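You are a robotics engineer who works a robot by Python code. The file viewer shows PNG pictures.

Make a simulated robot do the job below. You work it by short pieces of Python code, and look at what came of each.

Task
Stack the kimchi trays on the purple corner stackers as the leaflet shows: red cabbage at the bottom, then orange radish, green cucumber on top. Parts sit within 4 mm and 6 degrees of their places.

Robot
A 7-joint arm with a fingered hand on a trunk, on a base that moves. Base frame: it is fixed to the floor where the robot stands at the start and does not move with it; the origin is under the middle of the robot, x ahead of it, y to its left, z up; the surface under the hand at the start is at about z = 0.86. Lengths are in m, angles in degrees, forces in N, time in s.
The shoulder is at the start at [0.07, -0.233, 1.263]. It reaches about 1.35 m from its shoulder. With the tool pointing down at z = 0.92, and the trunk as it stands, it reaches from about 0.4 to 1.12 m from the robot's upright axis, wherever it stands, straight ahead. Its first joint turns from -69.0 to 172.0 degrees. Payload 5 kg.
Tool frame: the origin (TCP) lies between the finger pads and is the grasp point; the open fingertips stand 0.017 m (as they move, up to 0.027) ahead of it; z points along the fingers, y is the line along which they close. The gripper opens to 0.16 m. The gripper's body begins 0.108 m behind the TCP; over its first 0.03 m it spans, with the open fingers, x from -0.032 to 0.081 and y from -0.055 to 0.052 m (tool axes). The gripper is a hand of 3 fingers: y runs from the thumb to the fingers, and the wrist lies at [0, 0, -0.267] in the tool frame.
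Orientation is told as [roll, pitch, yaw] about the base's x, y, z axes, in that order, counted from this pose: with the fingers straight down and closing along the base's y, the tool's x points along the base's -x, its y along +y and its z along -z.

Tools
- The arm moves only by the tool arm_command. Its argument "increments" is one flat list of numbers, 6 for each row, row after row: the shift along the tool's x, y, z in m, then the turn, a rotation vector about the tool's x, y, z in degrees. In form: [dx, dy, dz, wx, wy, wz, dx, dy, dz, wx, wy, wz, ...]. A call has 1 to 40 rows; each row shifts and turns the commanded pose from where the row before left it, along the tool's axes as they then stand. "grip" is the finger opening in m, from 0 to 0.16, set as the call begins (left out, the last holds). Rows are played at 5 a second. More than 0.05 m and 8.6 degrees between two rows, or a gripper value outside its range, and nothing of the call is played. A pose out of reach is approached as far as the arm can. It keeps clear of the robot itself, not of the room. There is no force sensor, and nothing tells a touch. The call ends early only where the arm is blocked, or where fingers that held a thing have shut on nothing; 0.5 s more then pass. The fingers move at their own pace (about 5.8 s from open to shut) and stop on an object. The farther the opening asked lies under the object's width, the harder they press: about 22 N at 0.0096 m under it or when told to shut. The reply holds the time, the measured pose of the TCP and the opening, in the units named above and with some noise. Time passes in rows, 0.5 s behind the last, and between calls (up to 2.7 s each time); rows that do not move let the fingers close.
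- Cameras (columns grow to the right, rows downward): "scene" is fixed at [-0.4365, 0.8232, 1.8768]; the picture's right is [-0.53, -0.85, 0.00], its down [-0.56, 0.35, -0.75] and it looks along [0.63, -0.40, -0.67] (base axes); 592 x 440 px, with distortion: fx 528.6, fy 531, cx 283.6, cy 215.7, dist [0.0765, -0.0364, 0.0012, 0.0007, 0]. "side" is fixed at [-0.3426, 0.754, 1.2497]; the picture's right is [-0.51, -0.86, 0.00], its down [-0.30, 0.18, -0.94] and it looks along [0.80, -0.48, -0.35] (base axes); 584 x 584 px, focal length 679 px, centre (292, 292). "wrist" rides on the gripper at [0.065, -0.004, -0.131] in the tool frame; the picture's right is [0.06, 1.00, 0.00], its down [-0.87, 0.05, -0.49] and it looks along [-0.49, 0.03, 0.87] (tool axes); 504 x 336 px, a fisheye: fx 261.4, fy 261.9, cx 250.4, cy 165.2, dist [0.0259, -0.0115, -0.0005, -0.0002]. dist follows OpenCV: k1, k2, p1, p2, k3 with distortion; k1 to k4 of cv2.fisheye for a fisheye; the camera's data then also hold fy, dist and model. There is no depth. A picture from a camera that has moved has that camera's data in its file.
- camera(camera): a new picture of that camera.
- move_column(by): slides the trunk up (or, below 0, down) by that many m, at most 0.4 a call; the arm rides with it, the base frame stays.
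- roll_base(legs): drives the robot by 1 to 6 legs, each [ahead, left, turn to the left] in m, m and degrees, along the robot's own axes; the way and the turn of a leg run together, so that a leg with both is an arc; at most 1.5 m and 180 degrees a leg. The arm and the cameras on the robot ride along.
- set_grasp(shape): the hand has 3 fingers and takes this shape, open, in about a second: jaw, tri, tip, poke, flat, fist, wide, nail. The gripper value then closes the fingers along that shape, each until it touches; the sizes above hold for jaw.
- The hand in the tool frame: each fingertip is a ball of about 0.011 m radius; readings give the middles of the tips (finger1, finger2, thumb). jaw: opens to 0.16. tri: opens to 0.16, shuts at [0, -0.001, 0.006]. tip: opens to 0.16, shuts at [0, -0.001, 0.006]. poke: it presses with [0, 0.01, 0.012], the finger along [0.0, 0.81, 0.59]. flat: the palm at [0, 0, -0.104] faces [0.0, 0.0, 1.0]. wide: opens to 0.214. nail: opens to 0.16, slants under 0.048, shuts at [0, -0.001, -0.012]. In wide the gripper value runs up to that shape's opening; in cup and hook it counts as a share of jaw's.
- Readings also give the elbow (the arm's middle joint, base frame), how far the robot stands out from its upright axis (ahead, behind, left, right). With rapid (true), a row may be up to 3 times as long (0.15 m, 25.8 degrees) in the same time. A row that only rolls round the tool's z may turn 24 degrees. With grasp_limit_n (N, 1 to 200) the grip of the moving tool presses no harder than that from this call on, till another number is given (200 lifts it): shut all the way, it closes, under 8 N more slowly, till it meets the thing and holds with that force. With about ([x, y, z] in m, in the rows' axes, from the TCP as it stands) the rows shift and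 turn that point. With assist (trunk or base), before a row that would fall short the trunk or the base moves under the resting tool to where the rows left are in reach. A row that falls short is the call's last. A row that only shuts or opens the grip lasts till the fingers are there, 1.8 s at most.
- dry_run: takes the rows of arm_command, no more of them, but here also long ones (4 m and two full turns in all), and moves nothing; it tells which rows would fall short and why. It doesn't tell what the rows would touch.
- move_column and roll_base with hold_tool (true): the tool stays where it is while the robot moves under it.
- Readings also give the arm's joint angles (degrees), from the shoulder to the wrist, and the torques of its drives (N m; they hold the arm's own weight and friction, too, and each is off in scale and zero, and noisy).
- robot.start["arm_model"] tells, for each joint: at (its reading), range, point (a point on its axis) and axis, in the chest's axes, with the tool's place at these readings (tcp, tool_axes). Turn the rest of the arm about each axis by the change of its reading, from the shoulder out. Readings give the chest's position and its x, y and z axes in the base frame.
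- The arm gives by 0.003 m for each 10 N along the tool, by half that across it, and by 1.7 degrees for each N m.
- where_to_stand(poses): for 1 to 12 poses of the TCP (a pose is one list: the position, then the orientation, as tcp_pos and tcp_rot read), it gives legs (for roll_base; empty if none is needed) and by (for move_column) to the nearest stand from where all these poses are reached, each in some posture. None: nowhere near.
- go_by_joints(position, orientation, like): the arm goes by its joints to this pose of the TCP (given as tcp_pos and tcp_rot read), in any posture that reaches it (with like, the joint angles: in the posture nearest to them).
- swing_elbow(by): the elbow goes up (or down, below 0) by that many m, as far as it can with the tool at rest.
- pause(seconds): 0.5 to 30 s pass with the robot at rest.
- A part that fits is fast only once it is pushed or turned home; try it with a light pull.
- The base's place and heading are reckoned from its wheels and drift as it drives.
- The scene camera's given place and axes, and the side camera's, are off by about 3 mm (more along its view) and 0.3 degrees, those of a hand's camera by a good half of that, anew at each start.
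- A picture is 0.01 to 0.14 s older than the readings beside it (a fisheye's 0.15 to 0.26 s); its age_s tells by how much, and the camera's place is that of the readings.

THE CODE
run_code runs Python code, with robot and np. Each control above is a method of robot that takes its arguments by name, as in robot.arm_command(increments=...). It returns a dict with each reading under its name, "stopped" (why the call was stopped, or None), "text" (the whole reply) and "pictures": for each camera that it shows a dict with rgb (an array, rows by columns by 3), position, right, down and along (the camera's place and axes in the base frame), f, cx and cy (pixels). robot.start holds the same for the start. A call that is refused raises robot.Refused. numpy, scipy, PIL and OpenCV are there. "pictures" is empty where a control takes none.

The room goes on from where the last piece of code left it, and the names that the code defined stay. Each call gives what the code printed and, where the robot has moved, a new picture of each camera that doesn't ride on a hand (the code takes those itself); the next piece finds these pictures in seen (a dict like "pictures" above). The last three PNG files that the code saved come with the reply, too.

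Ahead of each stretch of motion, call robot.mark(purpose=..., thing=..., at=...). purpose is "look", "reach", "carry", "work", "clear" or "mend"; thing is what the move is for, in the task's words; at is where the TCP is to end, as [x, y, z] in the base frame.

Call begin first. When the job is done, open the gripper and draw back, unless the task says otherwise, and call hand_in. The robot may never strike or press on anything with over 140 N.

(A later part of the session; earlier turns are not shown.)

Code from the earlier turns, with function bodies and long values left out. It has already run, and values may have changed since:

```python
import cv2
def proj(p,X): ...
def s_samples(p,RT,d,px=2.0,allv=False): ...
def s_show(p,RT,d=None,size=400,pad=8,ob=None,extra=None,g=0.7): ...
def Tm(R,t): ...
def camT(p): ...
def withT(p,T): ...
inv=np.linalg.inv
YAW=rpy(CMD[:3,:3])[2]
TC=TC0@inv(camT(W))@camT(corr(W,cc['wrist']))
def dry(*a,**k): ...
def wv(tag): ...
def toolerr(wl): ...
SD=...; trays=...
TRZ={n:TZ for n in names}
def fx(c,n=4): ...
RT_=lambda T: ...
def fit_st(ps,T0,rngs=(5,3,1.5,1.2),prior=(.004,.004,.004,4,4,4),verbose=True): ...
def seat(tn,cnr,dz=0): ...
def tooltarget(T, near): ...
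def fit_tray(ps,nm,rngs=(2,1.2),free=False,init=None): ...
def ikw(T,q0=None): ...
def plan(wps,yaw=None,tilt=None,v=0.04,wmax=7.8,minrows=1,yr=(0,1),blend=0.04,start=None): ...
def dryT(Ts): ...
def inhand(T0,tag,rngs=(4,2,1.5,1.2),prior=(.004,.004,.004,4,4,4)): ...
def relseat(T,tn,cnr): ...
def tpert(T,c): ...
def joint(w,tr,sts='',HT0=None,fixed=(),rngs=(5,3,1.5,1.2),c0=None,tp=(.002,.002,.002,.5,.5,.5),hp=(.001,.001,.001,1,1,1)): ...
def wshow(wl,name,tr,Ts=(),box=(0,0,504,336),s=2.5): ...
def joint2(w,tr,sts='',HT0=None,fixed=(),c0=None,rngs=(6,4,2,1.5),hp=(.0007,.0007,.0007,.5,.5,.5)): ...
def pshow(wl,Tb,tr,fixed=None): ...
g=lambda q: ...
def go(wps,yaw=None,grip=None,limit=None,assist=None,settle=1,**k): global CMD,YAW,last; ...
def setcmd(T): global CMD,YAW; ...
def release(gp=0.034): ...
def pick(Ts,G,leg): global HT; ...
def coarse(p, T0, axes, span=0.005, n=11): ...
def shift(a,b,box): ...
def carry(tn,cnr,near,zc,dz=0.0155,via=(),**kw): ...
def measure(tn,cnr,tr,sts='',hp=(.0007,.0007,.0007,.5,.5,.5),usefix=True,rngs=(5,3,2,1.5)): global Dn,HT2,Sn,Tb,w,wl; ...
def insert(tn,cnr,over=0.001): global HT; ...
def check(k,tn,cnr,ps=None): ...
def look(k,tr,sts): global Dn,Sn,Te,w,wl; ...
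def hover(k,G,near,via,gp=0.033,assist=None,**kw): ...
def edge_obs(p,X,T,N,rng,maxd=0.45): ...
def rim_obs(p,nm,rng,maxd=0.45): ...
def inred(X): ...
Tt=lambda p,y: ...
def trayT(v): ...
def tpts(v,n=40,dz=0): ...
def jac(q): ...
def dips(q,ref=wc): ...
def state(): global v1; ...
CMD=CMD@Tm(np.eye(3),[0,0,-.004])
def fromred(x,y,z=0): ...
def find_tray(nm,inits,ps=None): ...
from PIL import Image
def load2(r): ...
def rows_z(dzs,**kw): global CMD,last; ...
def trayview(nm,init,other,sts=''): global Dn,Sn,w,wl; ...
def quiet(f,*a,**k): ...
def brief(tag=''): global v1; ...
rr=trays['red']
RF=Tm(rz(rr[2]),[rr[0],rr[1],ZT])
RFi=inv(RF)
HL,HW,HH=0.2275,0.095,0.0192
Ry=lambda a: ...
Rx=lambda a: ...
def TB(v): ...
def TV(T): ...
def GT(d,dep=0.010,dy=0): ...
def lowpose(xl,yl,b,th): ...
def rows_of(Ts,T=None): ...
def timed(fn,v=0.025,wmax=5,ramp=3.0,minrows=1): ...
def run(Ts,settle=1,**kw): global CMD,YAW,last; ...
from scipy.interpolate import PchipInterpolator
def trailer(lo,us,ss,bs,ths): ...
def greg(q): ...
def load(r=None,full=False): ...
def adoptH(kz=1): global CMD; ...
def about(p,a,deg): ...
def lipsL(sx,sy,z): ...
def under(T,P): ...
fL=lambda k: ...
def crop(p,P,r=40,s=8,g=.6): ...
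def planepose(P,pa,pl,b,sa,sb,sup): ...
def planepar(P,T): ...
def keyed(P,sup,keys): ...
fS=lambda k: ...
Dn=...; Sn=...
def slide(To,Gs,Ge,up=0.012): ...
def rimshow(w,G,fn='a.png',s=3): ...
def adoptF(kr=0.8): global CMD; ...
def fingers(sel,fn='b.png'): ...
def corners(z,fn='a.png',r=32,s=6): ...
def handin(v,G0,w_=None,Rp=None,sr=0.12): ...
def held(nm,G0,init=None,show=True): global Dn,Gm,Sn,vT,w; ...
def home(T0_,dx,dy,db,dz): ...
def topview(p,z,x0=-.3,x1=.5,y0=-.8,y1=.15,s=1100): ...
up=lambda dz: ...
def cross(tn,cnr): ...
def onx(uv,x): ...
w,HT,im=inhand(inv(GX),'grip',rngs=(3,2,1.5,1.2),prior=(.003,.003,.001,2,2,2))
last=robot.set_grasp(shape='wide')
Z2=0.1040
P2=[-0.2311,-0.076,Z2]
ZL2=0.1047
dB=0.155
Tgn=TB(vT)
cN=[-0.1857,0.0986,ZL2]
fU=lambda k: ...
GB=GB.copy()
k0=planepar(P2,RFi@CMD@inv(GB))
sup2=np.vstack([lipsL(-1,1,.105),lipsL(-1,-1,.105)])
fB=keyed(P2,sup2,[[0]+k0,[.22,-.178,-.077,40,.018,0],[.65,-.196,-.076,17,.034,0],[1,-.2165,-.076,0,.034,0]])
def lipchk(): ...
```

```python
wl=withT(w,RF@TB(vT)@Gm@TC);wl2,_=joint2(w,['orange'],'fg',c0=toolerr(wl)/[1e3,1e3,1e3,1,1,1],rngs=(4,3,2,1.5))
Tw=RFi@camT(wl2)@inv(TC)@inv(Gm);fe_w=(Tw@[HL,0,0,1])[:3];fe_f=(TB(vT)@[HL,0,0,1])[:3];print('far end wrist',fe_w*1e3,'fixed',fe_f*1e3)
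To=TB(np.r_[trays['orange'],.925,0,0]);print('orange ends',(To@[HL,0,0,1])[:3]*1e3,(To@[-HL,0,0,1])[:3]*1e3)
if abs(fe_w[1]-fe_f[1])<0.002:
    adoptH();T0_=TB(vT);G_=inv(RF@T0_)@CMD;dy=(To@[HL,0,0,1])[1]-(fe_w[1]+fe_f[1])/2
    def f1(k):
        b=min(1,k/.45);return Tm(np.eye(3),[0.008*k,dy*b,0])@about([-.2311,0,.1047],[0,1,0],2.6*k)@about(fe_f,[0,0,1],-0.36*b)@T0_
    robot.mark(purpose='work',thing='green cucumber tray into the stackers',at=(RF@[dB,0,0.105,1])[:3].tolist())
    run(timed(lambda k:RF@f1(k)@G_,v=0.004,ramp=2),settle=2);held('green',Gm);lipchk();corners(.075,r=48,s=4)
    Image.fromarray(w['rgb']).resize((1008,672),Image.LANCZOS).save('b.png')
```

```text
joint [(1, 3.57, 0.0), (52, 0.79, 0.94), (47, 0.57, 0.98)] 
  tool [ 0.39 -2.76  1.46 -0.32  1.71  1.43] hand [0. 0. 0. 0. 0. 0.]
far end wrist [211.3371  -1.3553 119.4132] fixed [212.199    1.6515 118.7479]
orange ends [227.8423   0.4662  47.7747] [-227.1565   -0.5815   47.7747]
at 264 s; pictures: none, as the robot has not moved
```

```python
wq=dict(w);wq['cmd']=RF@TB(vT)@Gm;ims=[wshow(wl,None,['orange'],[seat('orange','FL'),seat('orange','FR')],(60,0,450,60),4)]
for y0 in (-.002,0,.002):
    wl2,_=joint(wq,[],'fg',rngs=(3,2,1.5,1.2),tp=(.004,.004,.002,.03,.03,.03),c0=np.r_[RF[:3,1]*y0,0,0,0])
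    Tw=RFi@camT(wl2)@inv(TC)@inv(Gm);fe_w=(Tw@[HL,0,0,1])[:3];print('far end wrist',fe_w*1e3)
ims.append(wshow(wl2,None,['orange'],[seat('orange','FL'),seat('orange','FR')],(60,0,450,60),4))
for cn_ in ('FL','FR'):
    Tf,ob=fit_st([wl],seat('orange',cn_),rngs=(4,2.5,1.5,1.2),prior=(.003,.003,.0002,.1,.1,1));print(cn_,(RFi@Tf@[0,0,.045,1]*1e3)[:3].round(1))
Image.fromarray(np.vstack(ims)).save('a.png')
```

```text
joint [(56, 0.43, 0.95), (16, 0.83, 0.88)] 
  tool [ 0.85 -1.98  0.57  0.    0.   -0.  ] hand [0. 0. 0. 0. 0. 0.]
far end wrist [212.1474  -0.5051 119.3212]
joint [(56, 0.43, 0.95), (15, 0.77, 0.93)] 
  tool [ 0.88 -2.01  0.51  0.    0.   -0.  ] hand [0. 0. 0. 0. 0. 0.]
far end wrist [212.1565  -0.5473 119.2614]
joint [(47, 0.44, 0.94), (1, 0.41, 1.0)] 
  tool [-0.21  0.08  0.94  0.   -0.   -0.  ] hand [0. 0. 0. 0. 0. 0.]
far end wrist [212.0406   1.8135 119.6904]
fit n [49] med 0.1 d [-2.76 -1.56  0.07 -0.01  2.28  0.2 ] sd [0.15 0.17 0.24 0.1  0.23 0.41]
FL [233.9 101.3 104.2]
fit n [55] med 0.12 d [ 2.44 -0.02  0.12  0.02  0.01  0.69] sd [0.15 0.09 0.3  0.11 0.1  0.29]
FR [232.5 -96.1 103.6]
at 264 s; pictures: a.png
```

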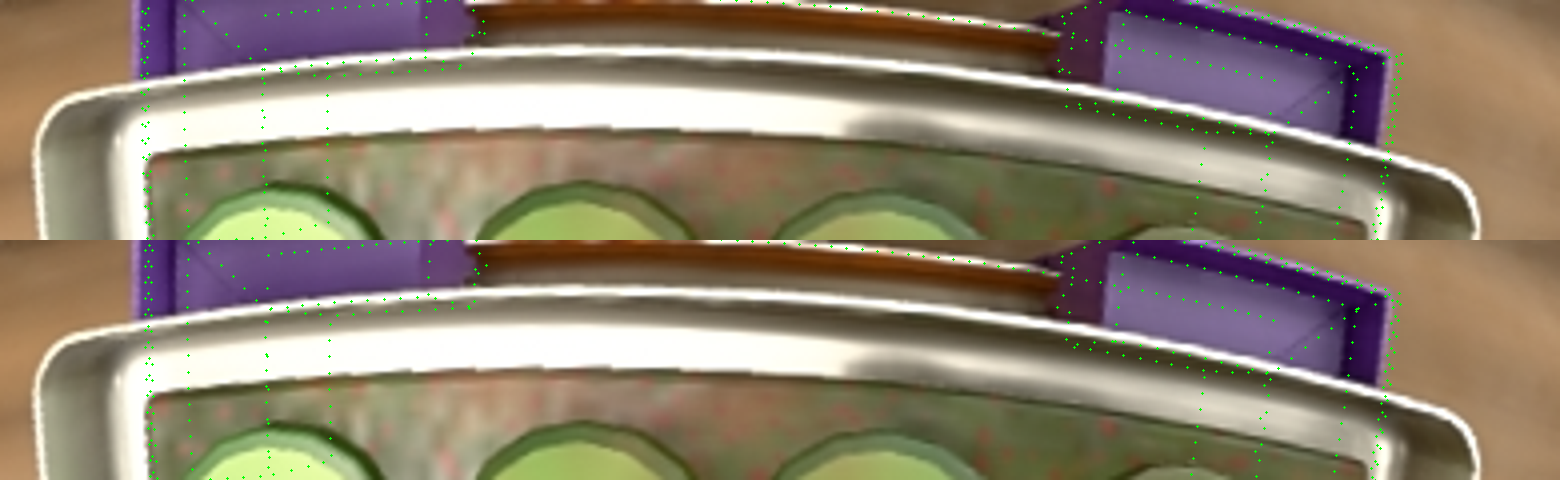

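```python
adoptH();T0_=TB(vT);G_=inv(RF@T0_)@CMD
def f1(k):
    b=min(1,k/.45);return Tm(np.eye(3),[0.007*k,0.0002*b,0])@about([-.2311,0,.1047],[0,1,0],2.6*k)@about(fe_f,[0,0,1],-0.15*b)@T0_
robot.mark(purpose='work',thing='green cucumber tray into the stackers',at=(RF@[dB,0,0.105,1])[:3].tolist())
run(timed(lambda k:RF@f1(k)@G_,v=0.004,ramp=2),settle=2);held('green',Gm);lipchk();corners(.075,r=48,s=4)
Image.fromarray(w['rgb']).resize((1008,672),Image.LANCZOS).save('b.png')
```

```text
9 rows t 265.9 cmd [0.6271 0.2061 0.9677] 204.52 read-cmd [-1.4  0.7 -0.6 -0.1  0.2 -0.1] gap 0.1903 
  q [110.8, 22.6, -119.6, 79.1, -73.2, 23.1, -114.3] tq [63.44, -2.18, 19.92, -7.01, 0.09, -0.24, 0.92] trunk 0.288
tray green [ 0.485   0.1444 24.6596  0.9795 -0.1397  0.8108] n [67, 83] med 0.1 inl 0.99
hand in tray: x 154.3 y -3.5 depth 9.1 rot [-0.03  0.18 -0.15] (106, 0.24) load [ 2.76  1.61  7.24 -0.29  0.36 -0.17]
cog [-0.0088  0.0014  0.1023] beta -0.04 corners NL,NR,FL,FR [[-236.2, 96.6, 105.3], [-236.4, -93.4, 105.7], [218.7, 96.2, 98.8], [218.6, -93.8, 99.3]]
tool - cmd [-0.55 -0.5   0.56 -0.14  0.25 -0.01]
orange NL [63, 13] lip [-232.1   98.6  104.6] slot err mm: corner [-2.7 -0.8  0.9] x-end [-2.7  0.1 -1.3] y-end [-3.6 -0.8  0.6] yaw,tilt [ 1.3 -0.5  3.2]
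orange NR [10] lip [-230.7  -98.9  103.7] slot err mm: corner [0.8 0.8 0.2] x-end [ 0.7 -0.8  0.3] y-end [2.4 0.7 0.3] yaw,tilt [-2.4  0.2 -0.1]
orange FL [26, 10] lip [230.5 100.2 103.6] slot err mm: corner [ 1.6 -0.4  0.2] x-end [ 1.6 -0.7  0.4] y-end [ 1.8 -0.4  0.3] yaw,tilt [-0.4  0.2 -0.3]
red NL [48, 21] lip [-231.6   99.3   55. ] slot err mm: corner [ 1.   0.6 -0.5] x-end [1.  0.8 0.5] y-end [ 0.8  0.6 -0.1] yaw,tilt [ 0.3  0.6 -1.5]
red NR [22] lip [-230.5  -99.    55.8] slot err mm: corner [1.2 0.6 0.2] x-end [1.2 0.3 0.1] y-end [1.5 0.6 0.6] yaw,tilt [-0.4  0.6  0.1]
red FL [32, 15] lip [233.4  97.8  54.7] slot err mm: corner [-0.7  0.7 -0.9] x-end [-0.7  0.3 -0.1] y-end [-0.3  0.7 -1.4] yaw,tilt [-0.6 -0.8 -1.2]
at 266 s; pictures: scene, side, a.png, b.png
```

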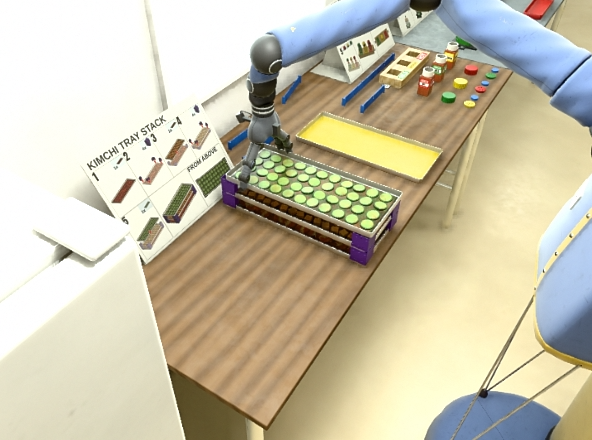

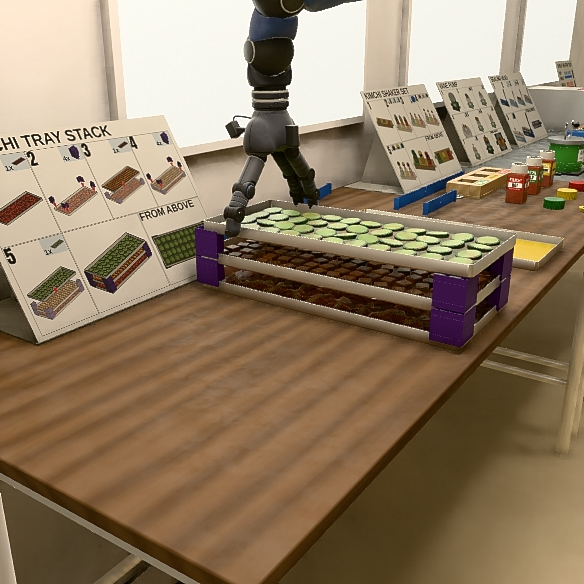

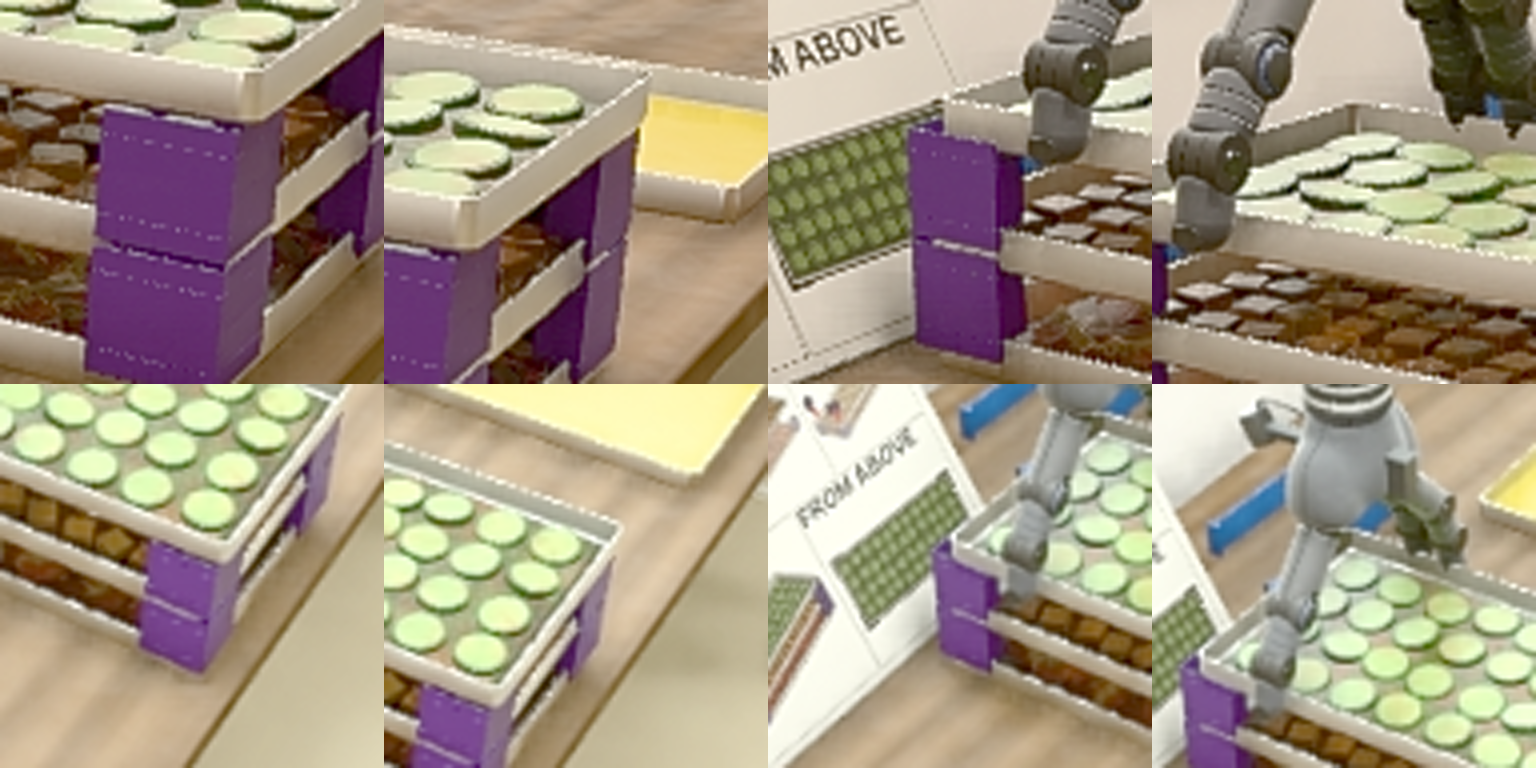

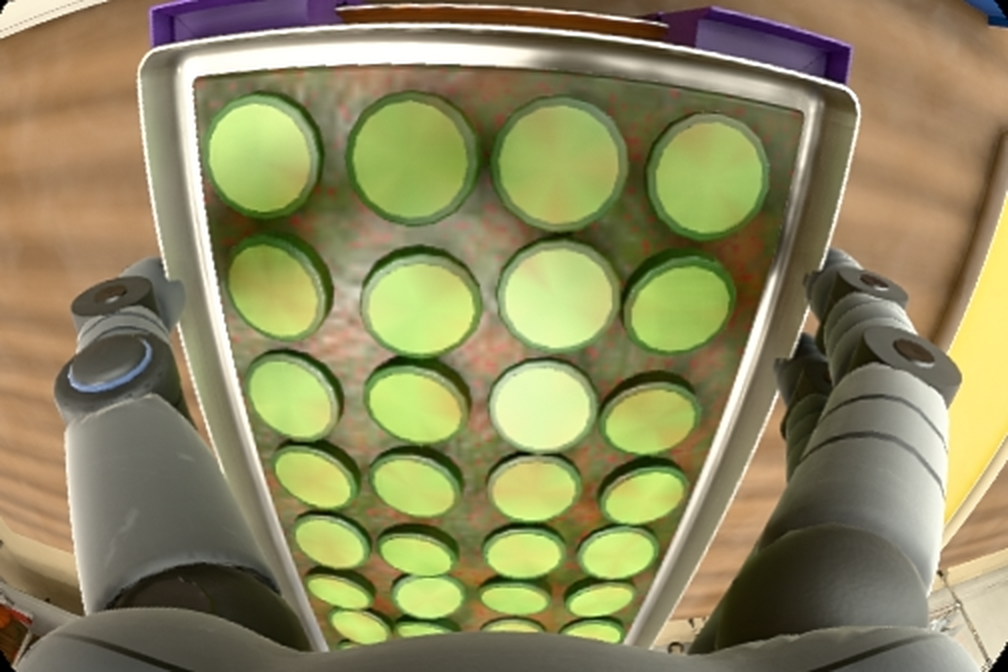

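```python
adoptH();T0_=TB(vT);G_=inv(RF@T0_)@CMD;fe_f=(T0_@[HL,0,0,1])[:3]
fk_=PchipInterpolator([0,.25,.5,.75,1],np.array([[0,0,0,0],[.3,.7,.35,0],[.62,1,.65,0],[.9,1,.8,.5],[1,1,1,1]]))
def f2(k):
    a,b,c,d=fk_(k);return Tm(np.eye(3),[0.0095*a,-0.0002*b,-0.0045*c])@about(fe_f,[0,1,0],-0.81*d)@about(fe_f,[0,0,1],0.14*b)@T0_
run([RF@f2(k)@G_ for k in np.linspace(0,1,8)[1:]],settle=2);held('green',Gm);lipchk();corners(.075,r=48,s=4)
Image.fromarray(w['rgb']).resize((1008,672),Image.LANCZOS).save('b.png')
```

```text
9 rows t 267.8 cmd [0.6353 0.2092 0.9627] 204.66 read-cmd [-0.5  1.8  2.1  0.   0.  -0.4] gap 0.1899 
  q [110.4, 22.4, -119.8, 78.3, -72.6, 22.3, -114.6] tq [57.28, -0.91, 17.09, -5.84, 0.6, -0.6, 0.93] trunk 0.288
tray green [ 0.493   0.1477 24.6861  0.9735 -0.0846 -0.0606] n [70, 85] med 0.11 inl 0.99
hand in tray: x 154.4 y -3.7 depth 8.6 rot [ 0.02  0.01 -0.19] (104, 0.25) load [ 3.34  0.75 -1.08  0.31  0.01 -0.17]
cog [0.0001 0.001  0.0963] beta -0.01 corners NL,NR,FL,FR [[-227.4, 96.0, 95.9], [-227.5, -94.0, 96.2], [227.6, 95.9, 96.4], [227.5, -94.1, 96.7]]
tool - cmd [-0.45 -0.4   2.39  0.06  0.08 -0.16]
orange NL [63, 18] lip [-236.8  109.8  108.2] slot err mm: corner [-13.   -5.1   4.6] x-end [-13.1  -3.8   3.1] y-end [-14.4  -5.1   4.5] yaw,tilt [ 2.  -0.2  2.1]
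orange NR [20] lip [-230.5  -99.2  104.1] slot err mm: corner [0.  0.7 0.6] x-end [-0.  -0.1 -0.1] y-end [0.8 0.7 0.8] yaw,tilt [-1.2  0.3  1. ]
orange FL [24, 9] lip [230.6 100.6 101.5] slot err mm: corner [ 1.2 -0.2 -1.8] x-end [ 1.2 -0.4 -1.8] y-end [ 1.5 -0.2 -1.2] yaw,tilt [-0.4  1.  -0. ]
red NL [49, 21] lip [-231.5   99.4   55. ] slot err mm: corner [ 0.9  0.7 -0.5] x-end [0.9 0.8 0.5] y-end [ 0.8  0.7 -0.1] yaw,tilt [ 0.2  0.6 -1.5]
red NR [22] lip [-230.4  -99.2   55.5] slot err mm: corner [ 1.2  0.7 -0.1] x-end [ 1.2  0.4 -0.2] y-end [1.6 0.7 0.6] yaw,tilt [-0.5  1.   0.1]
red FL [31, 17] lip [233.2  98.4  54.9] slot err mm: corner [-0.6  0.7 -0.7] x-end [-0.6  0.  -0. ] y-end [ 0.1  0.7 -0.7] yaw,tilt [-1. -0. -1.]
at 268 s; pictures: scene, side, a.png, b.png
```

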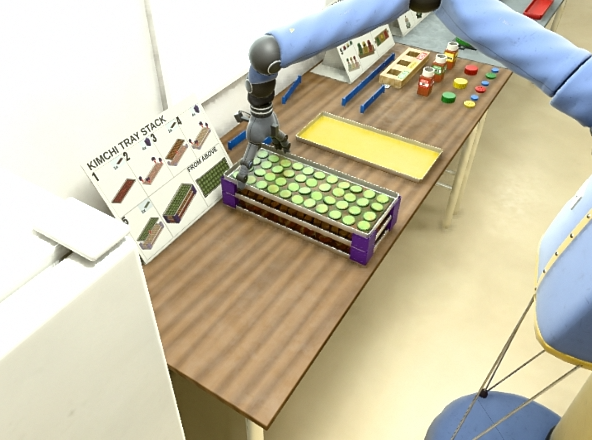

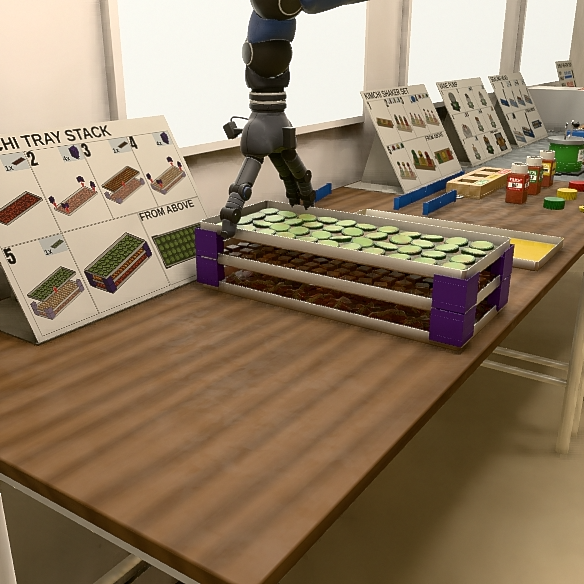

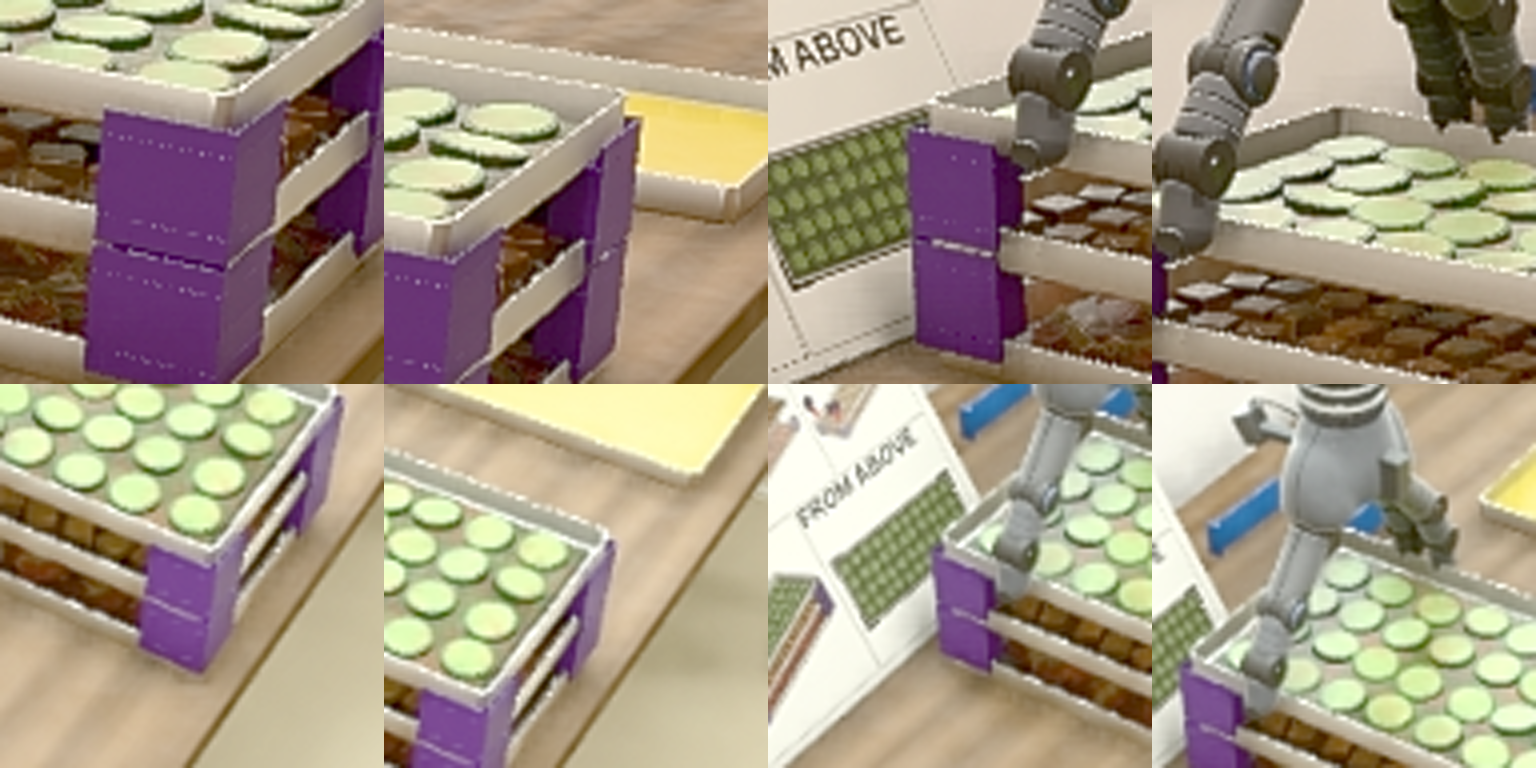

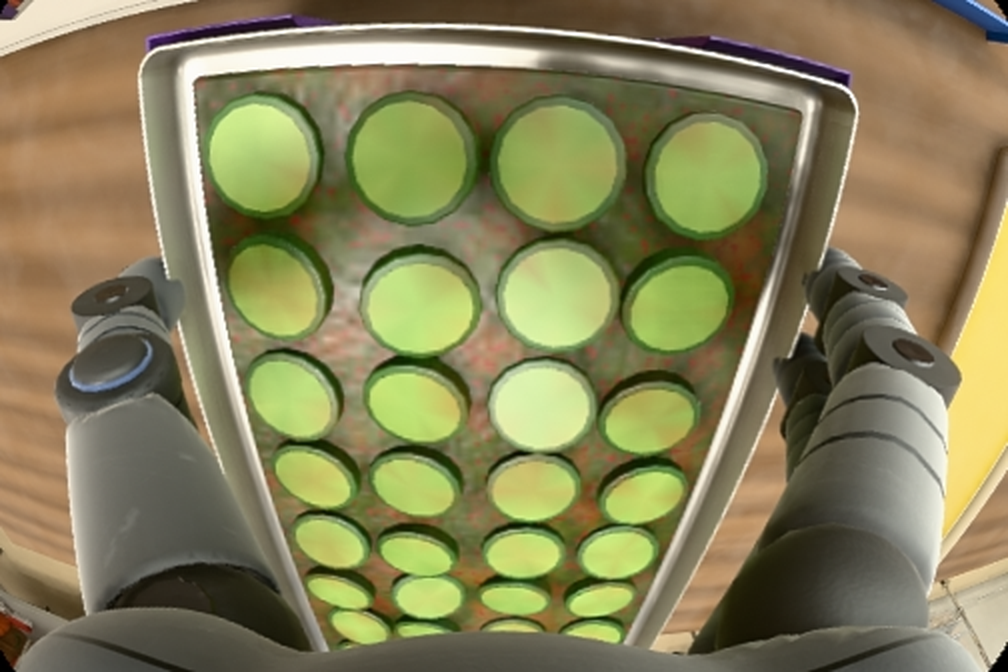

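```python
pe=(RF@[.13,-.23,.25,1])[:3]
robot.mark(purpose='clear',thing='green cucumber tray',at=pe.tolist())
assert dry([CMD[:3,3]+[0,0,.09],pe],YAW,blend=0.045)
rows,Ts,y=plan([CMD[:3,3]+[0,0,.09],pe],YAW,blend=0.045,v=0.035)
run([CMD]+Ts,settle=2,grip=0.203)
w=wv('final');Dn=fx('side');Sn=fx('scene')
vG=fit_tray([Dn,Sn],'green',free=True,init=vT);trays['green']=vG[:3].copy();TRZ['green']=vG[3];print(TB(vG)[:3,3]*1e3,vG[2]-rr[2])
ims=[]
for p in (Dn,Sn):
    row=[]
    for cn_ in ('NL','NR','FL','FR'):
        ex_=proj(p,s_samples(p,RT_(seat('red',cn_)),SD,allv=True))
        row.append(s_show(p,RT_(seat('orange',cn_)),size=480,pad=34 if p is Dn else 18,extra=ex_))
    ims.append(np.hstack(row))
Image.fromarray(np.vstack(ims)).save('a.png')
wl,_=joint2(w,['green'],'',rngs=(5,4,3,2,1.5))
wshow(wl,'b.png',[],[seat(t,c) for t in('red','orange') for c in('FR','NR')],s=3)
```

```text
10 rows: every row is in reach
15 rows t 271.6 cmd [ 0.7076 -0.0079  1.108 ] 204.66 read-cmd [-1.6  0.4 -2.6  0.1  0.2 -0.3] gap 0.2037 
  q [127.0, 38.5, -128.4, 86.3, -78.7, 28.5, -128.0] tq [47.99, -13.39, 16.87, -5.77, -0.38, -0.06, 0.75] trunk 0.288
tray green [ 0.4929  0.1474 24.6752  0.9734 -0.0719 -0.0271] n [81, 98] med 0.1 inl 1.0
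[-0.1298  0.7893 96.2231] -0.025561618399169816
joint [(134, 0.23, 1.0)] 
  tool [-1.29  0.93 -0.27 -0.2  -0.05 -0.29] hand [0. 0. 0. 0. 0. 0.]
at 272 s; pictures: scene, side, a.png, b.png
```

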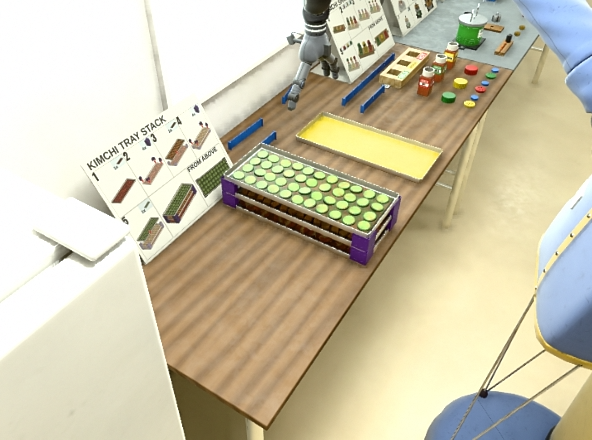

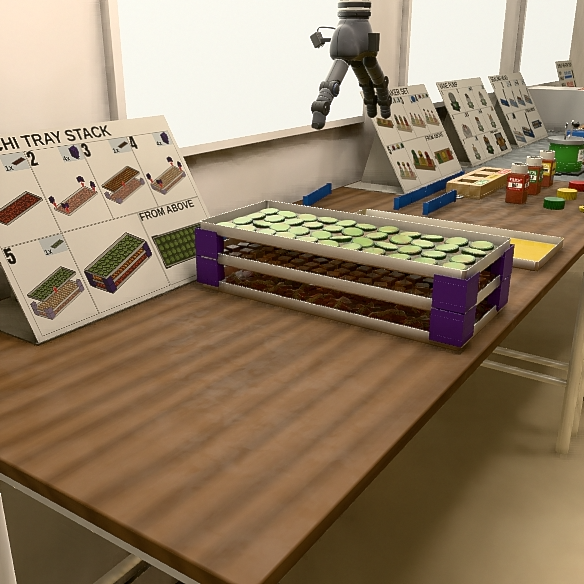

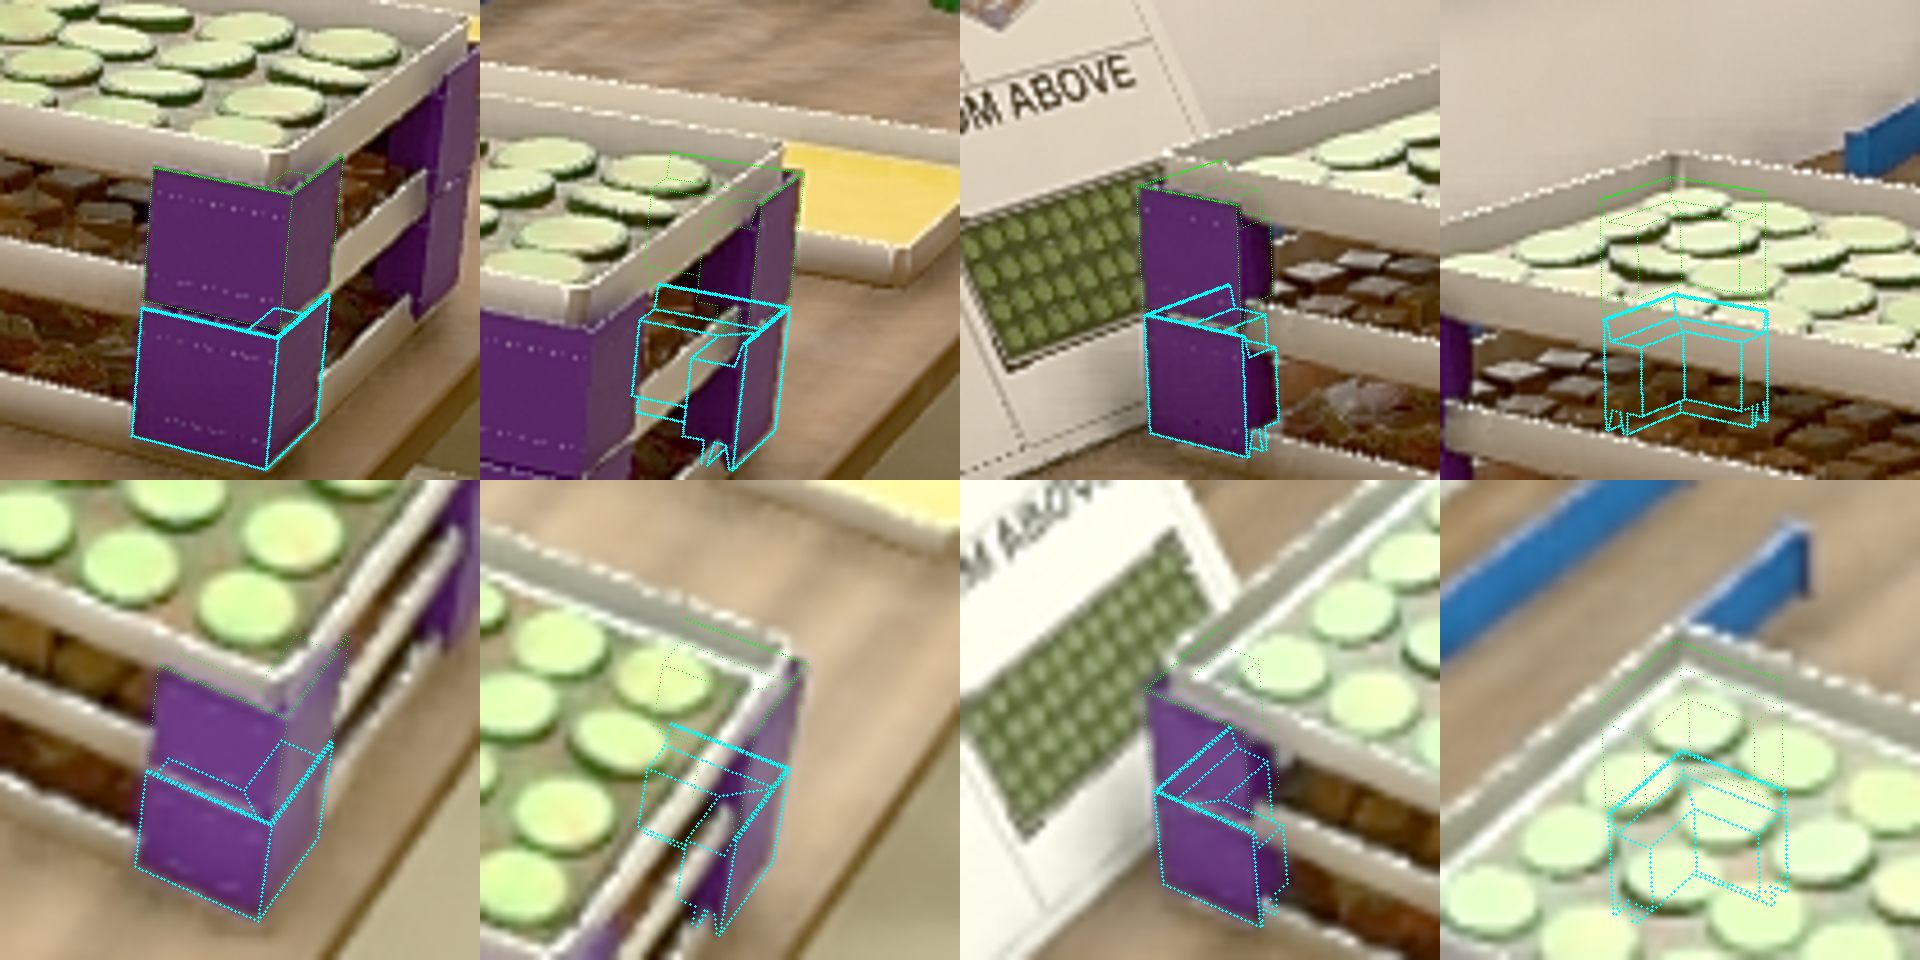

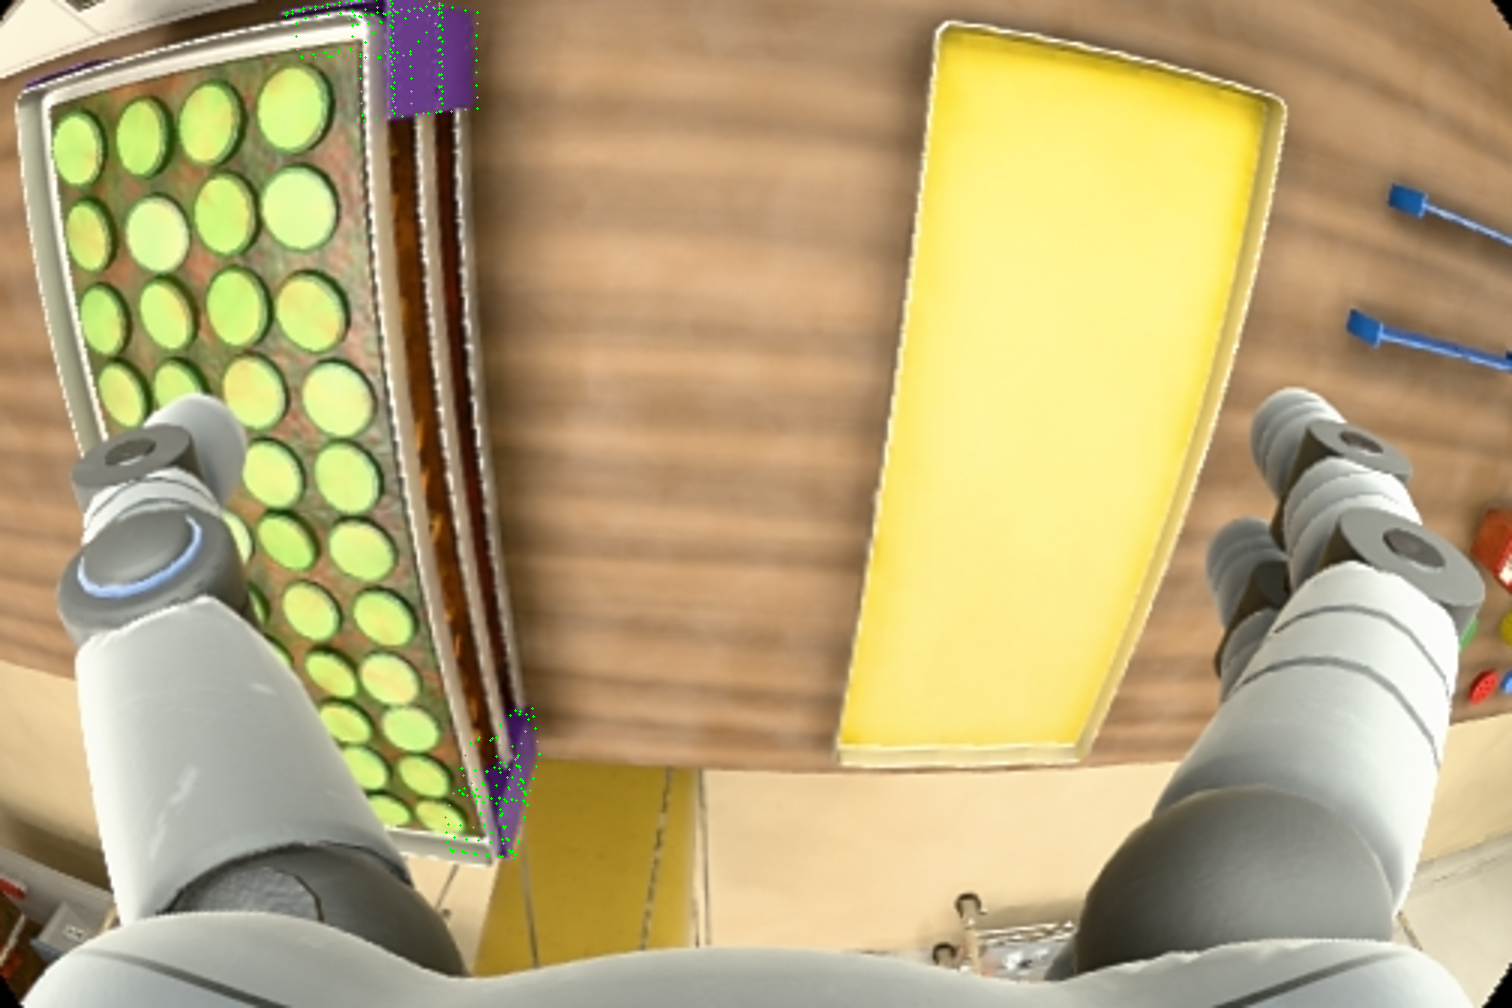

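```python
for nm in ('red','orange'):
    v_=fit_tray([Dn,Sn,wl],nm,rngs=(1.5,1.2));print(nm,(TB(v_)[:3,3]*1e3).round(1),round(v_[2]-rr[2],2))
sp=robot.start['pictures']
Image.fromarray(np.hstack([cv2.resize(i,None,fx=1.6,fy=1.6,interpolation=cv2.INTER_CUBIC) for i in (sp['scene']['rgb'],Sn['rgb'])])).save('a.png')
Image.fromarray(np.hstack([cv2.resize(i[60:460],None,fx=1.6,fy=1.6,interpolation=cv2.INTER_CUBIC) for i in (sp['side']['rgb'],Dn['rgb'])])).save('b.png')
```

```text
tray red [ 0.493   0.1482 24.8705  0.8772 -0.     -0.    ] n [41, 39, 27] med 0.1 inl 0.98
red [ 0.3  1.5 -0. ] 0.17
tray orange [ 0.4924  0.1473 24.8939  0.925  -0.     -0.    ] n [40, 40, 19] med 0.1 inl 0.95
orange [-0.6  0.9 47.8] 0.19
at 272 s; pictures: a.png, b.png
```

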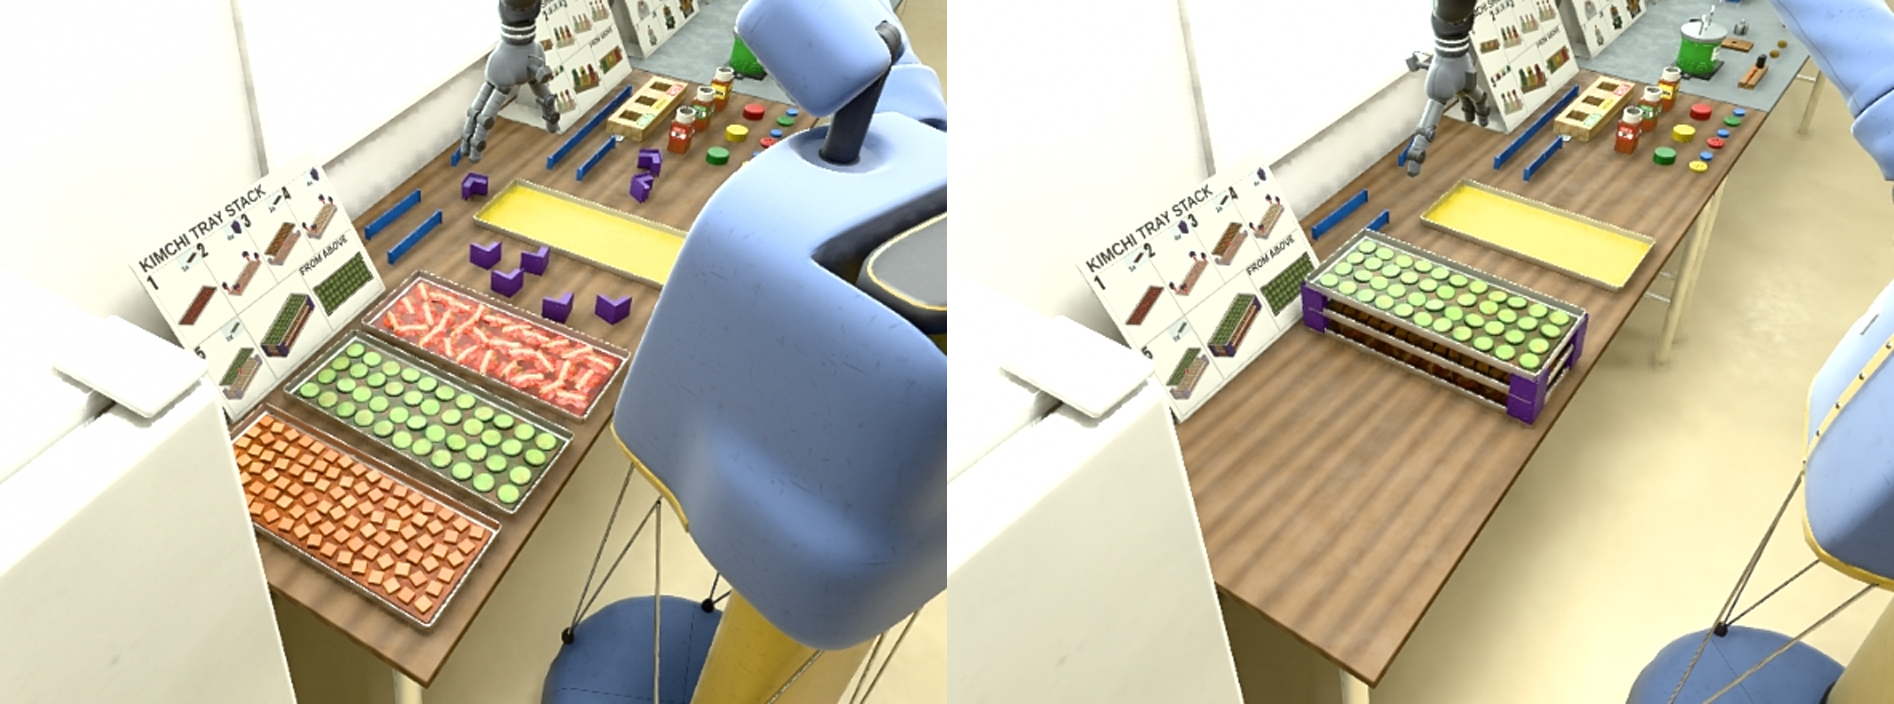

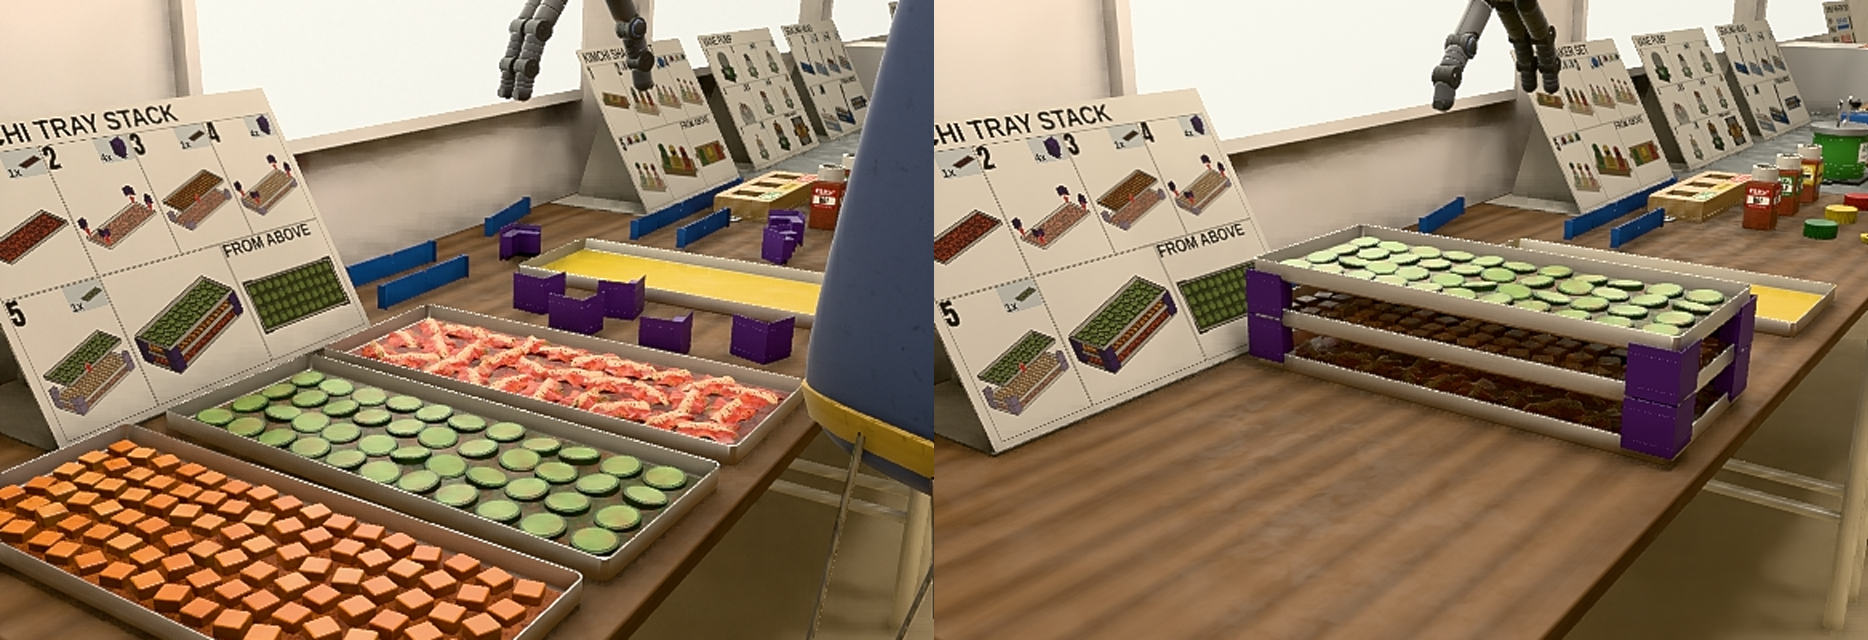

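Request:
hand_in()

```text
Handed in.
```

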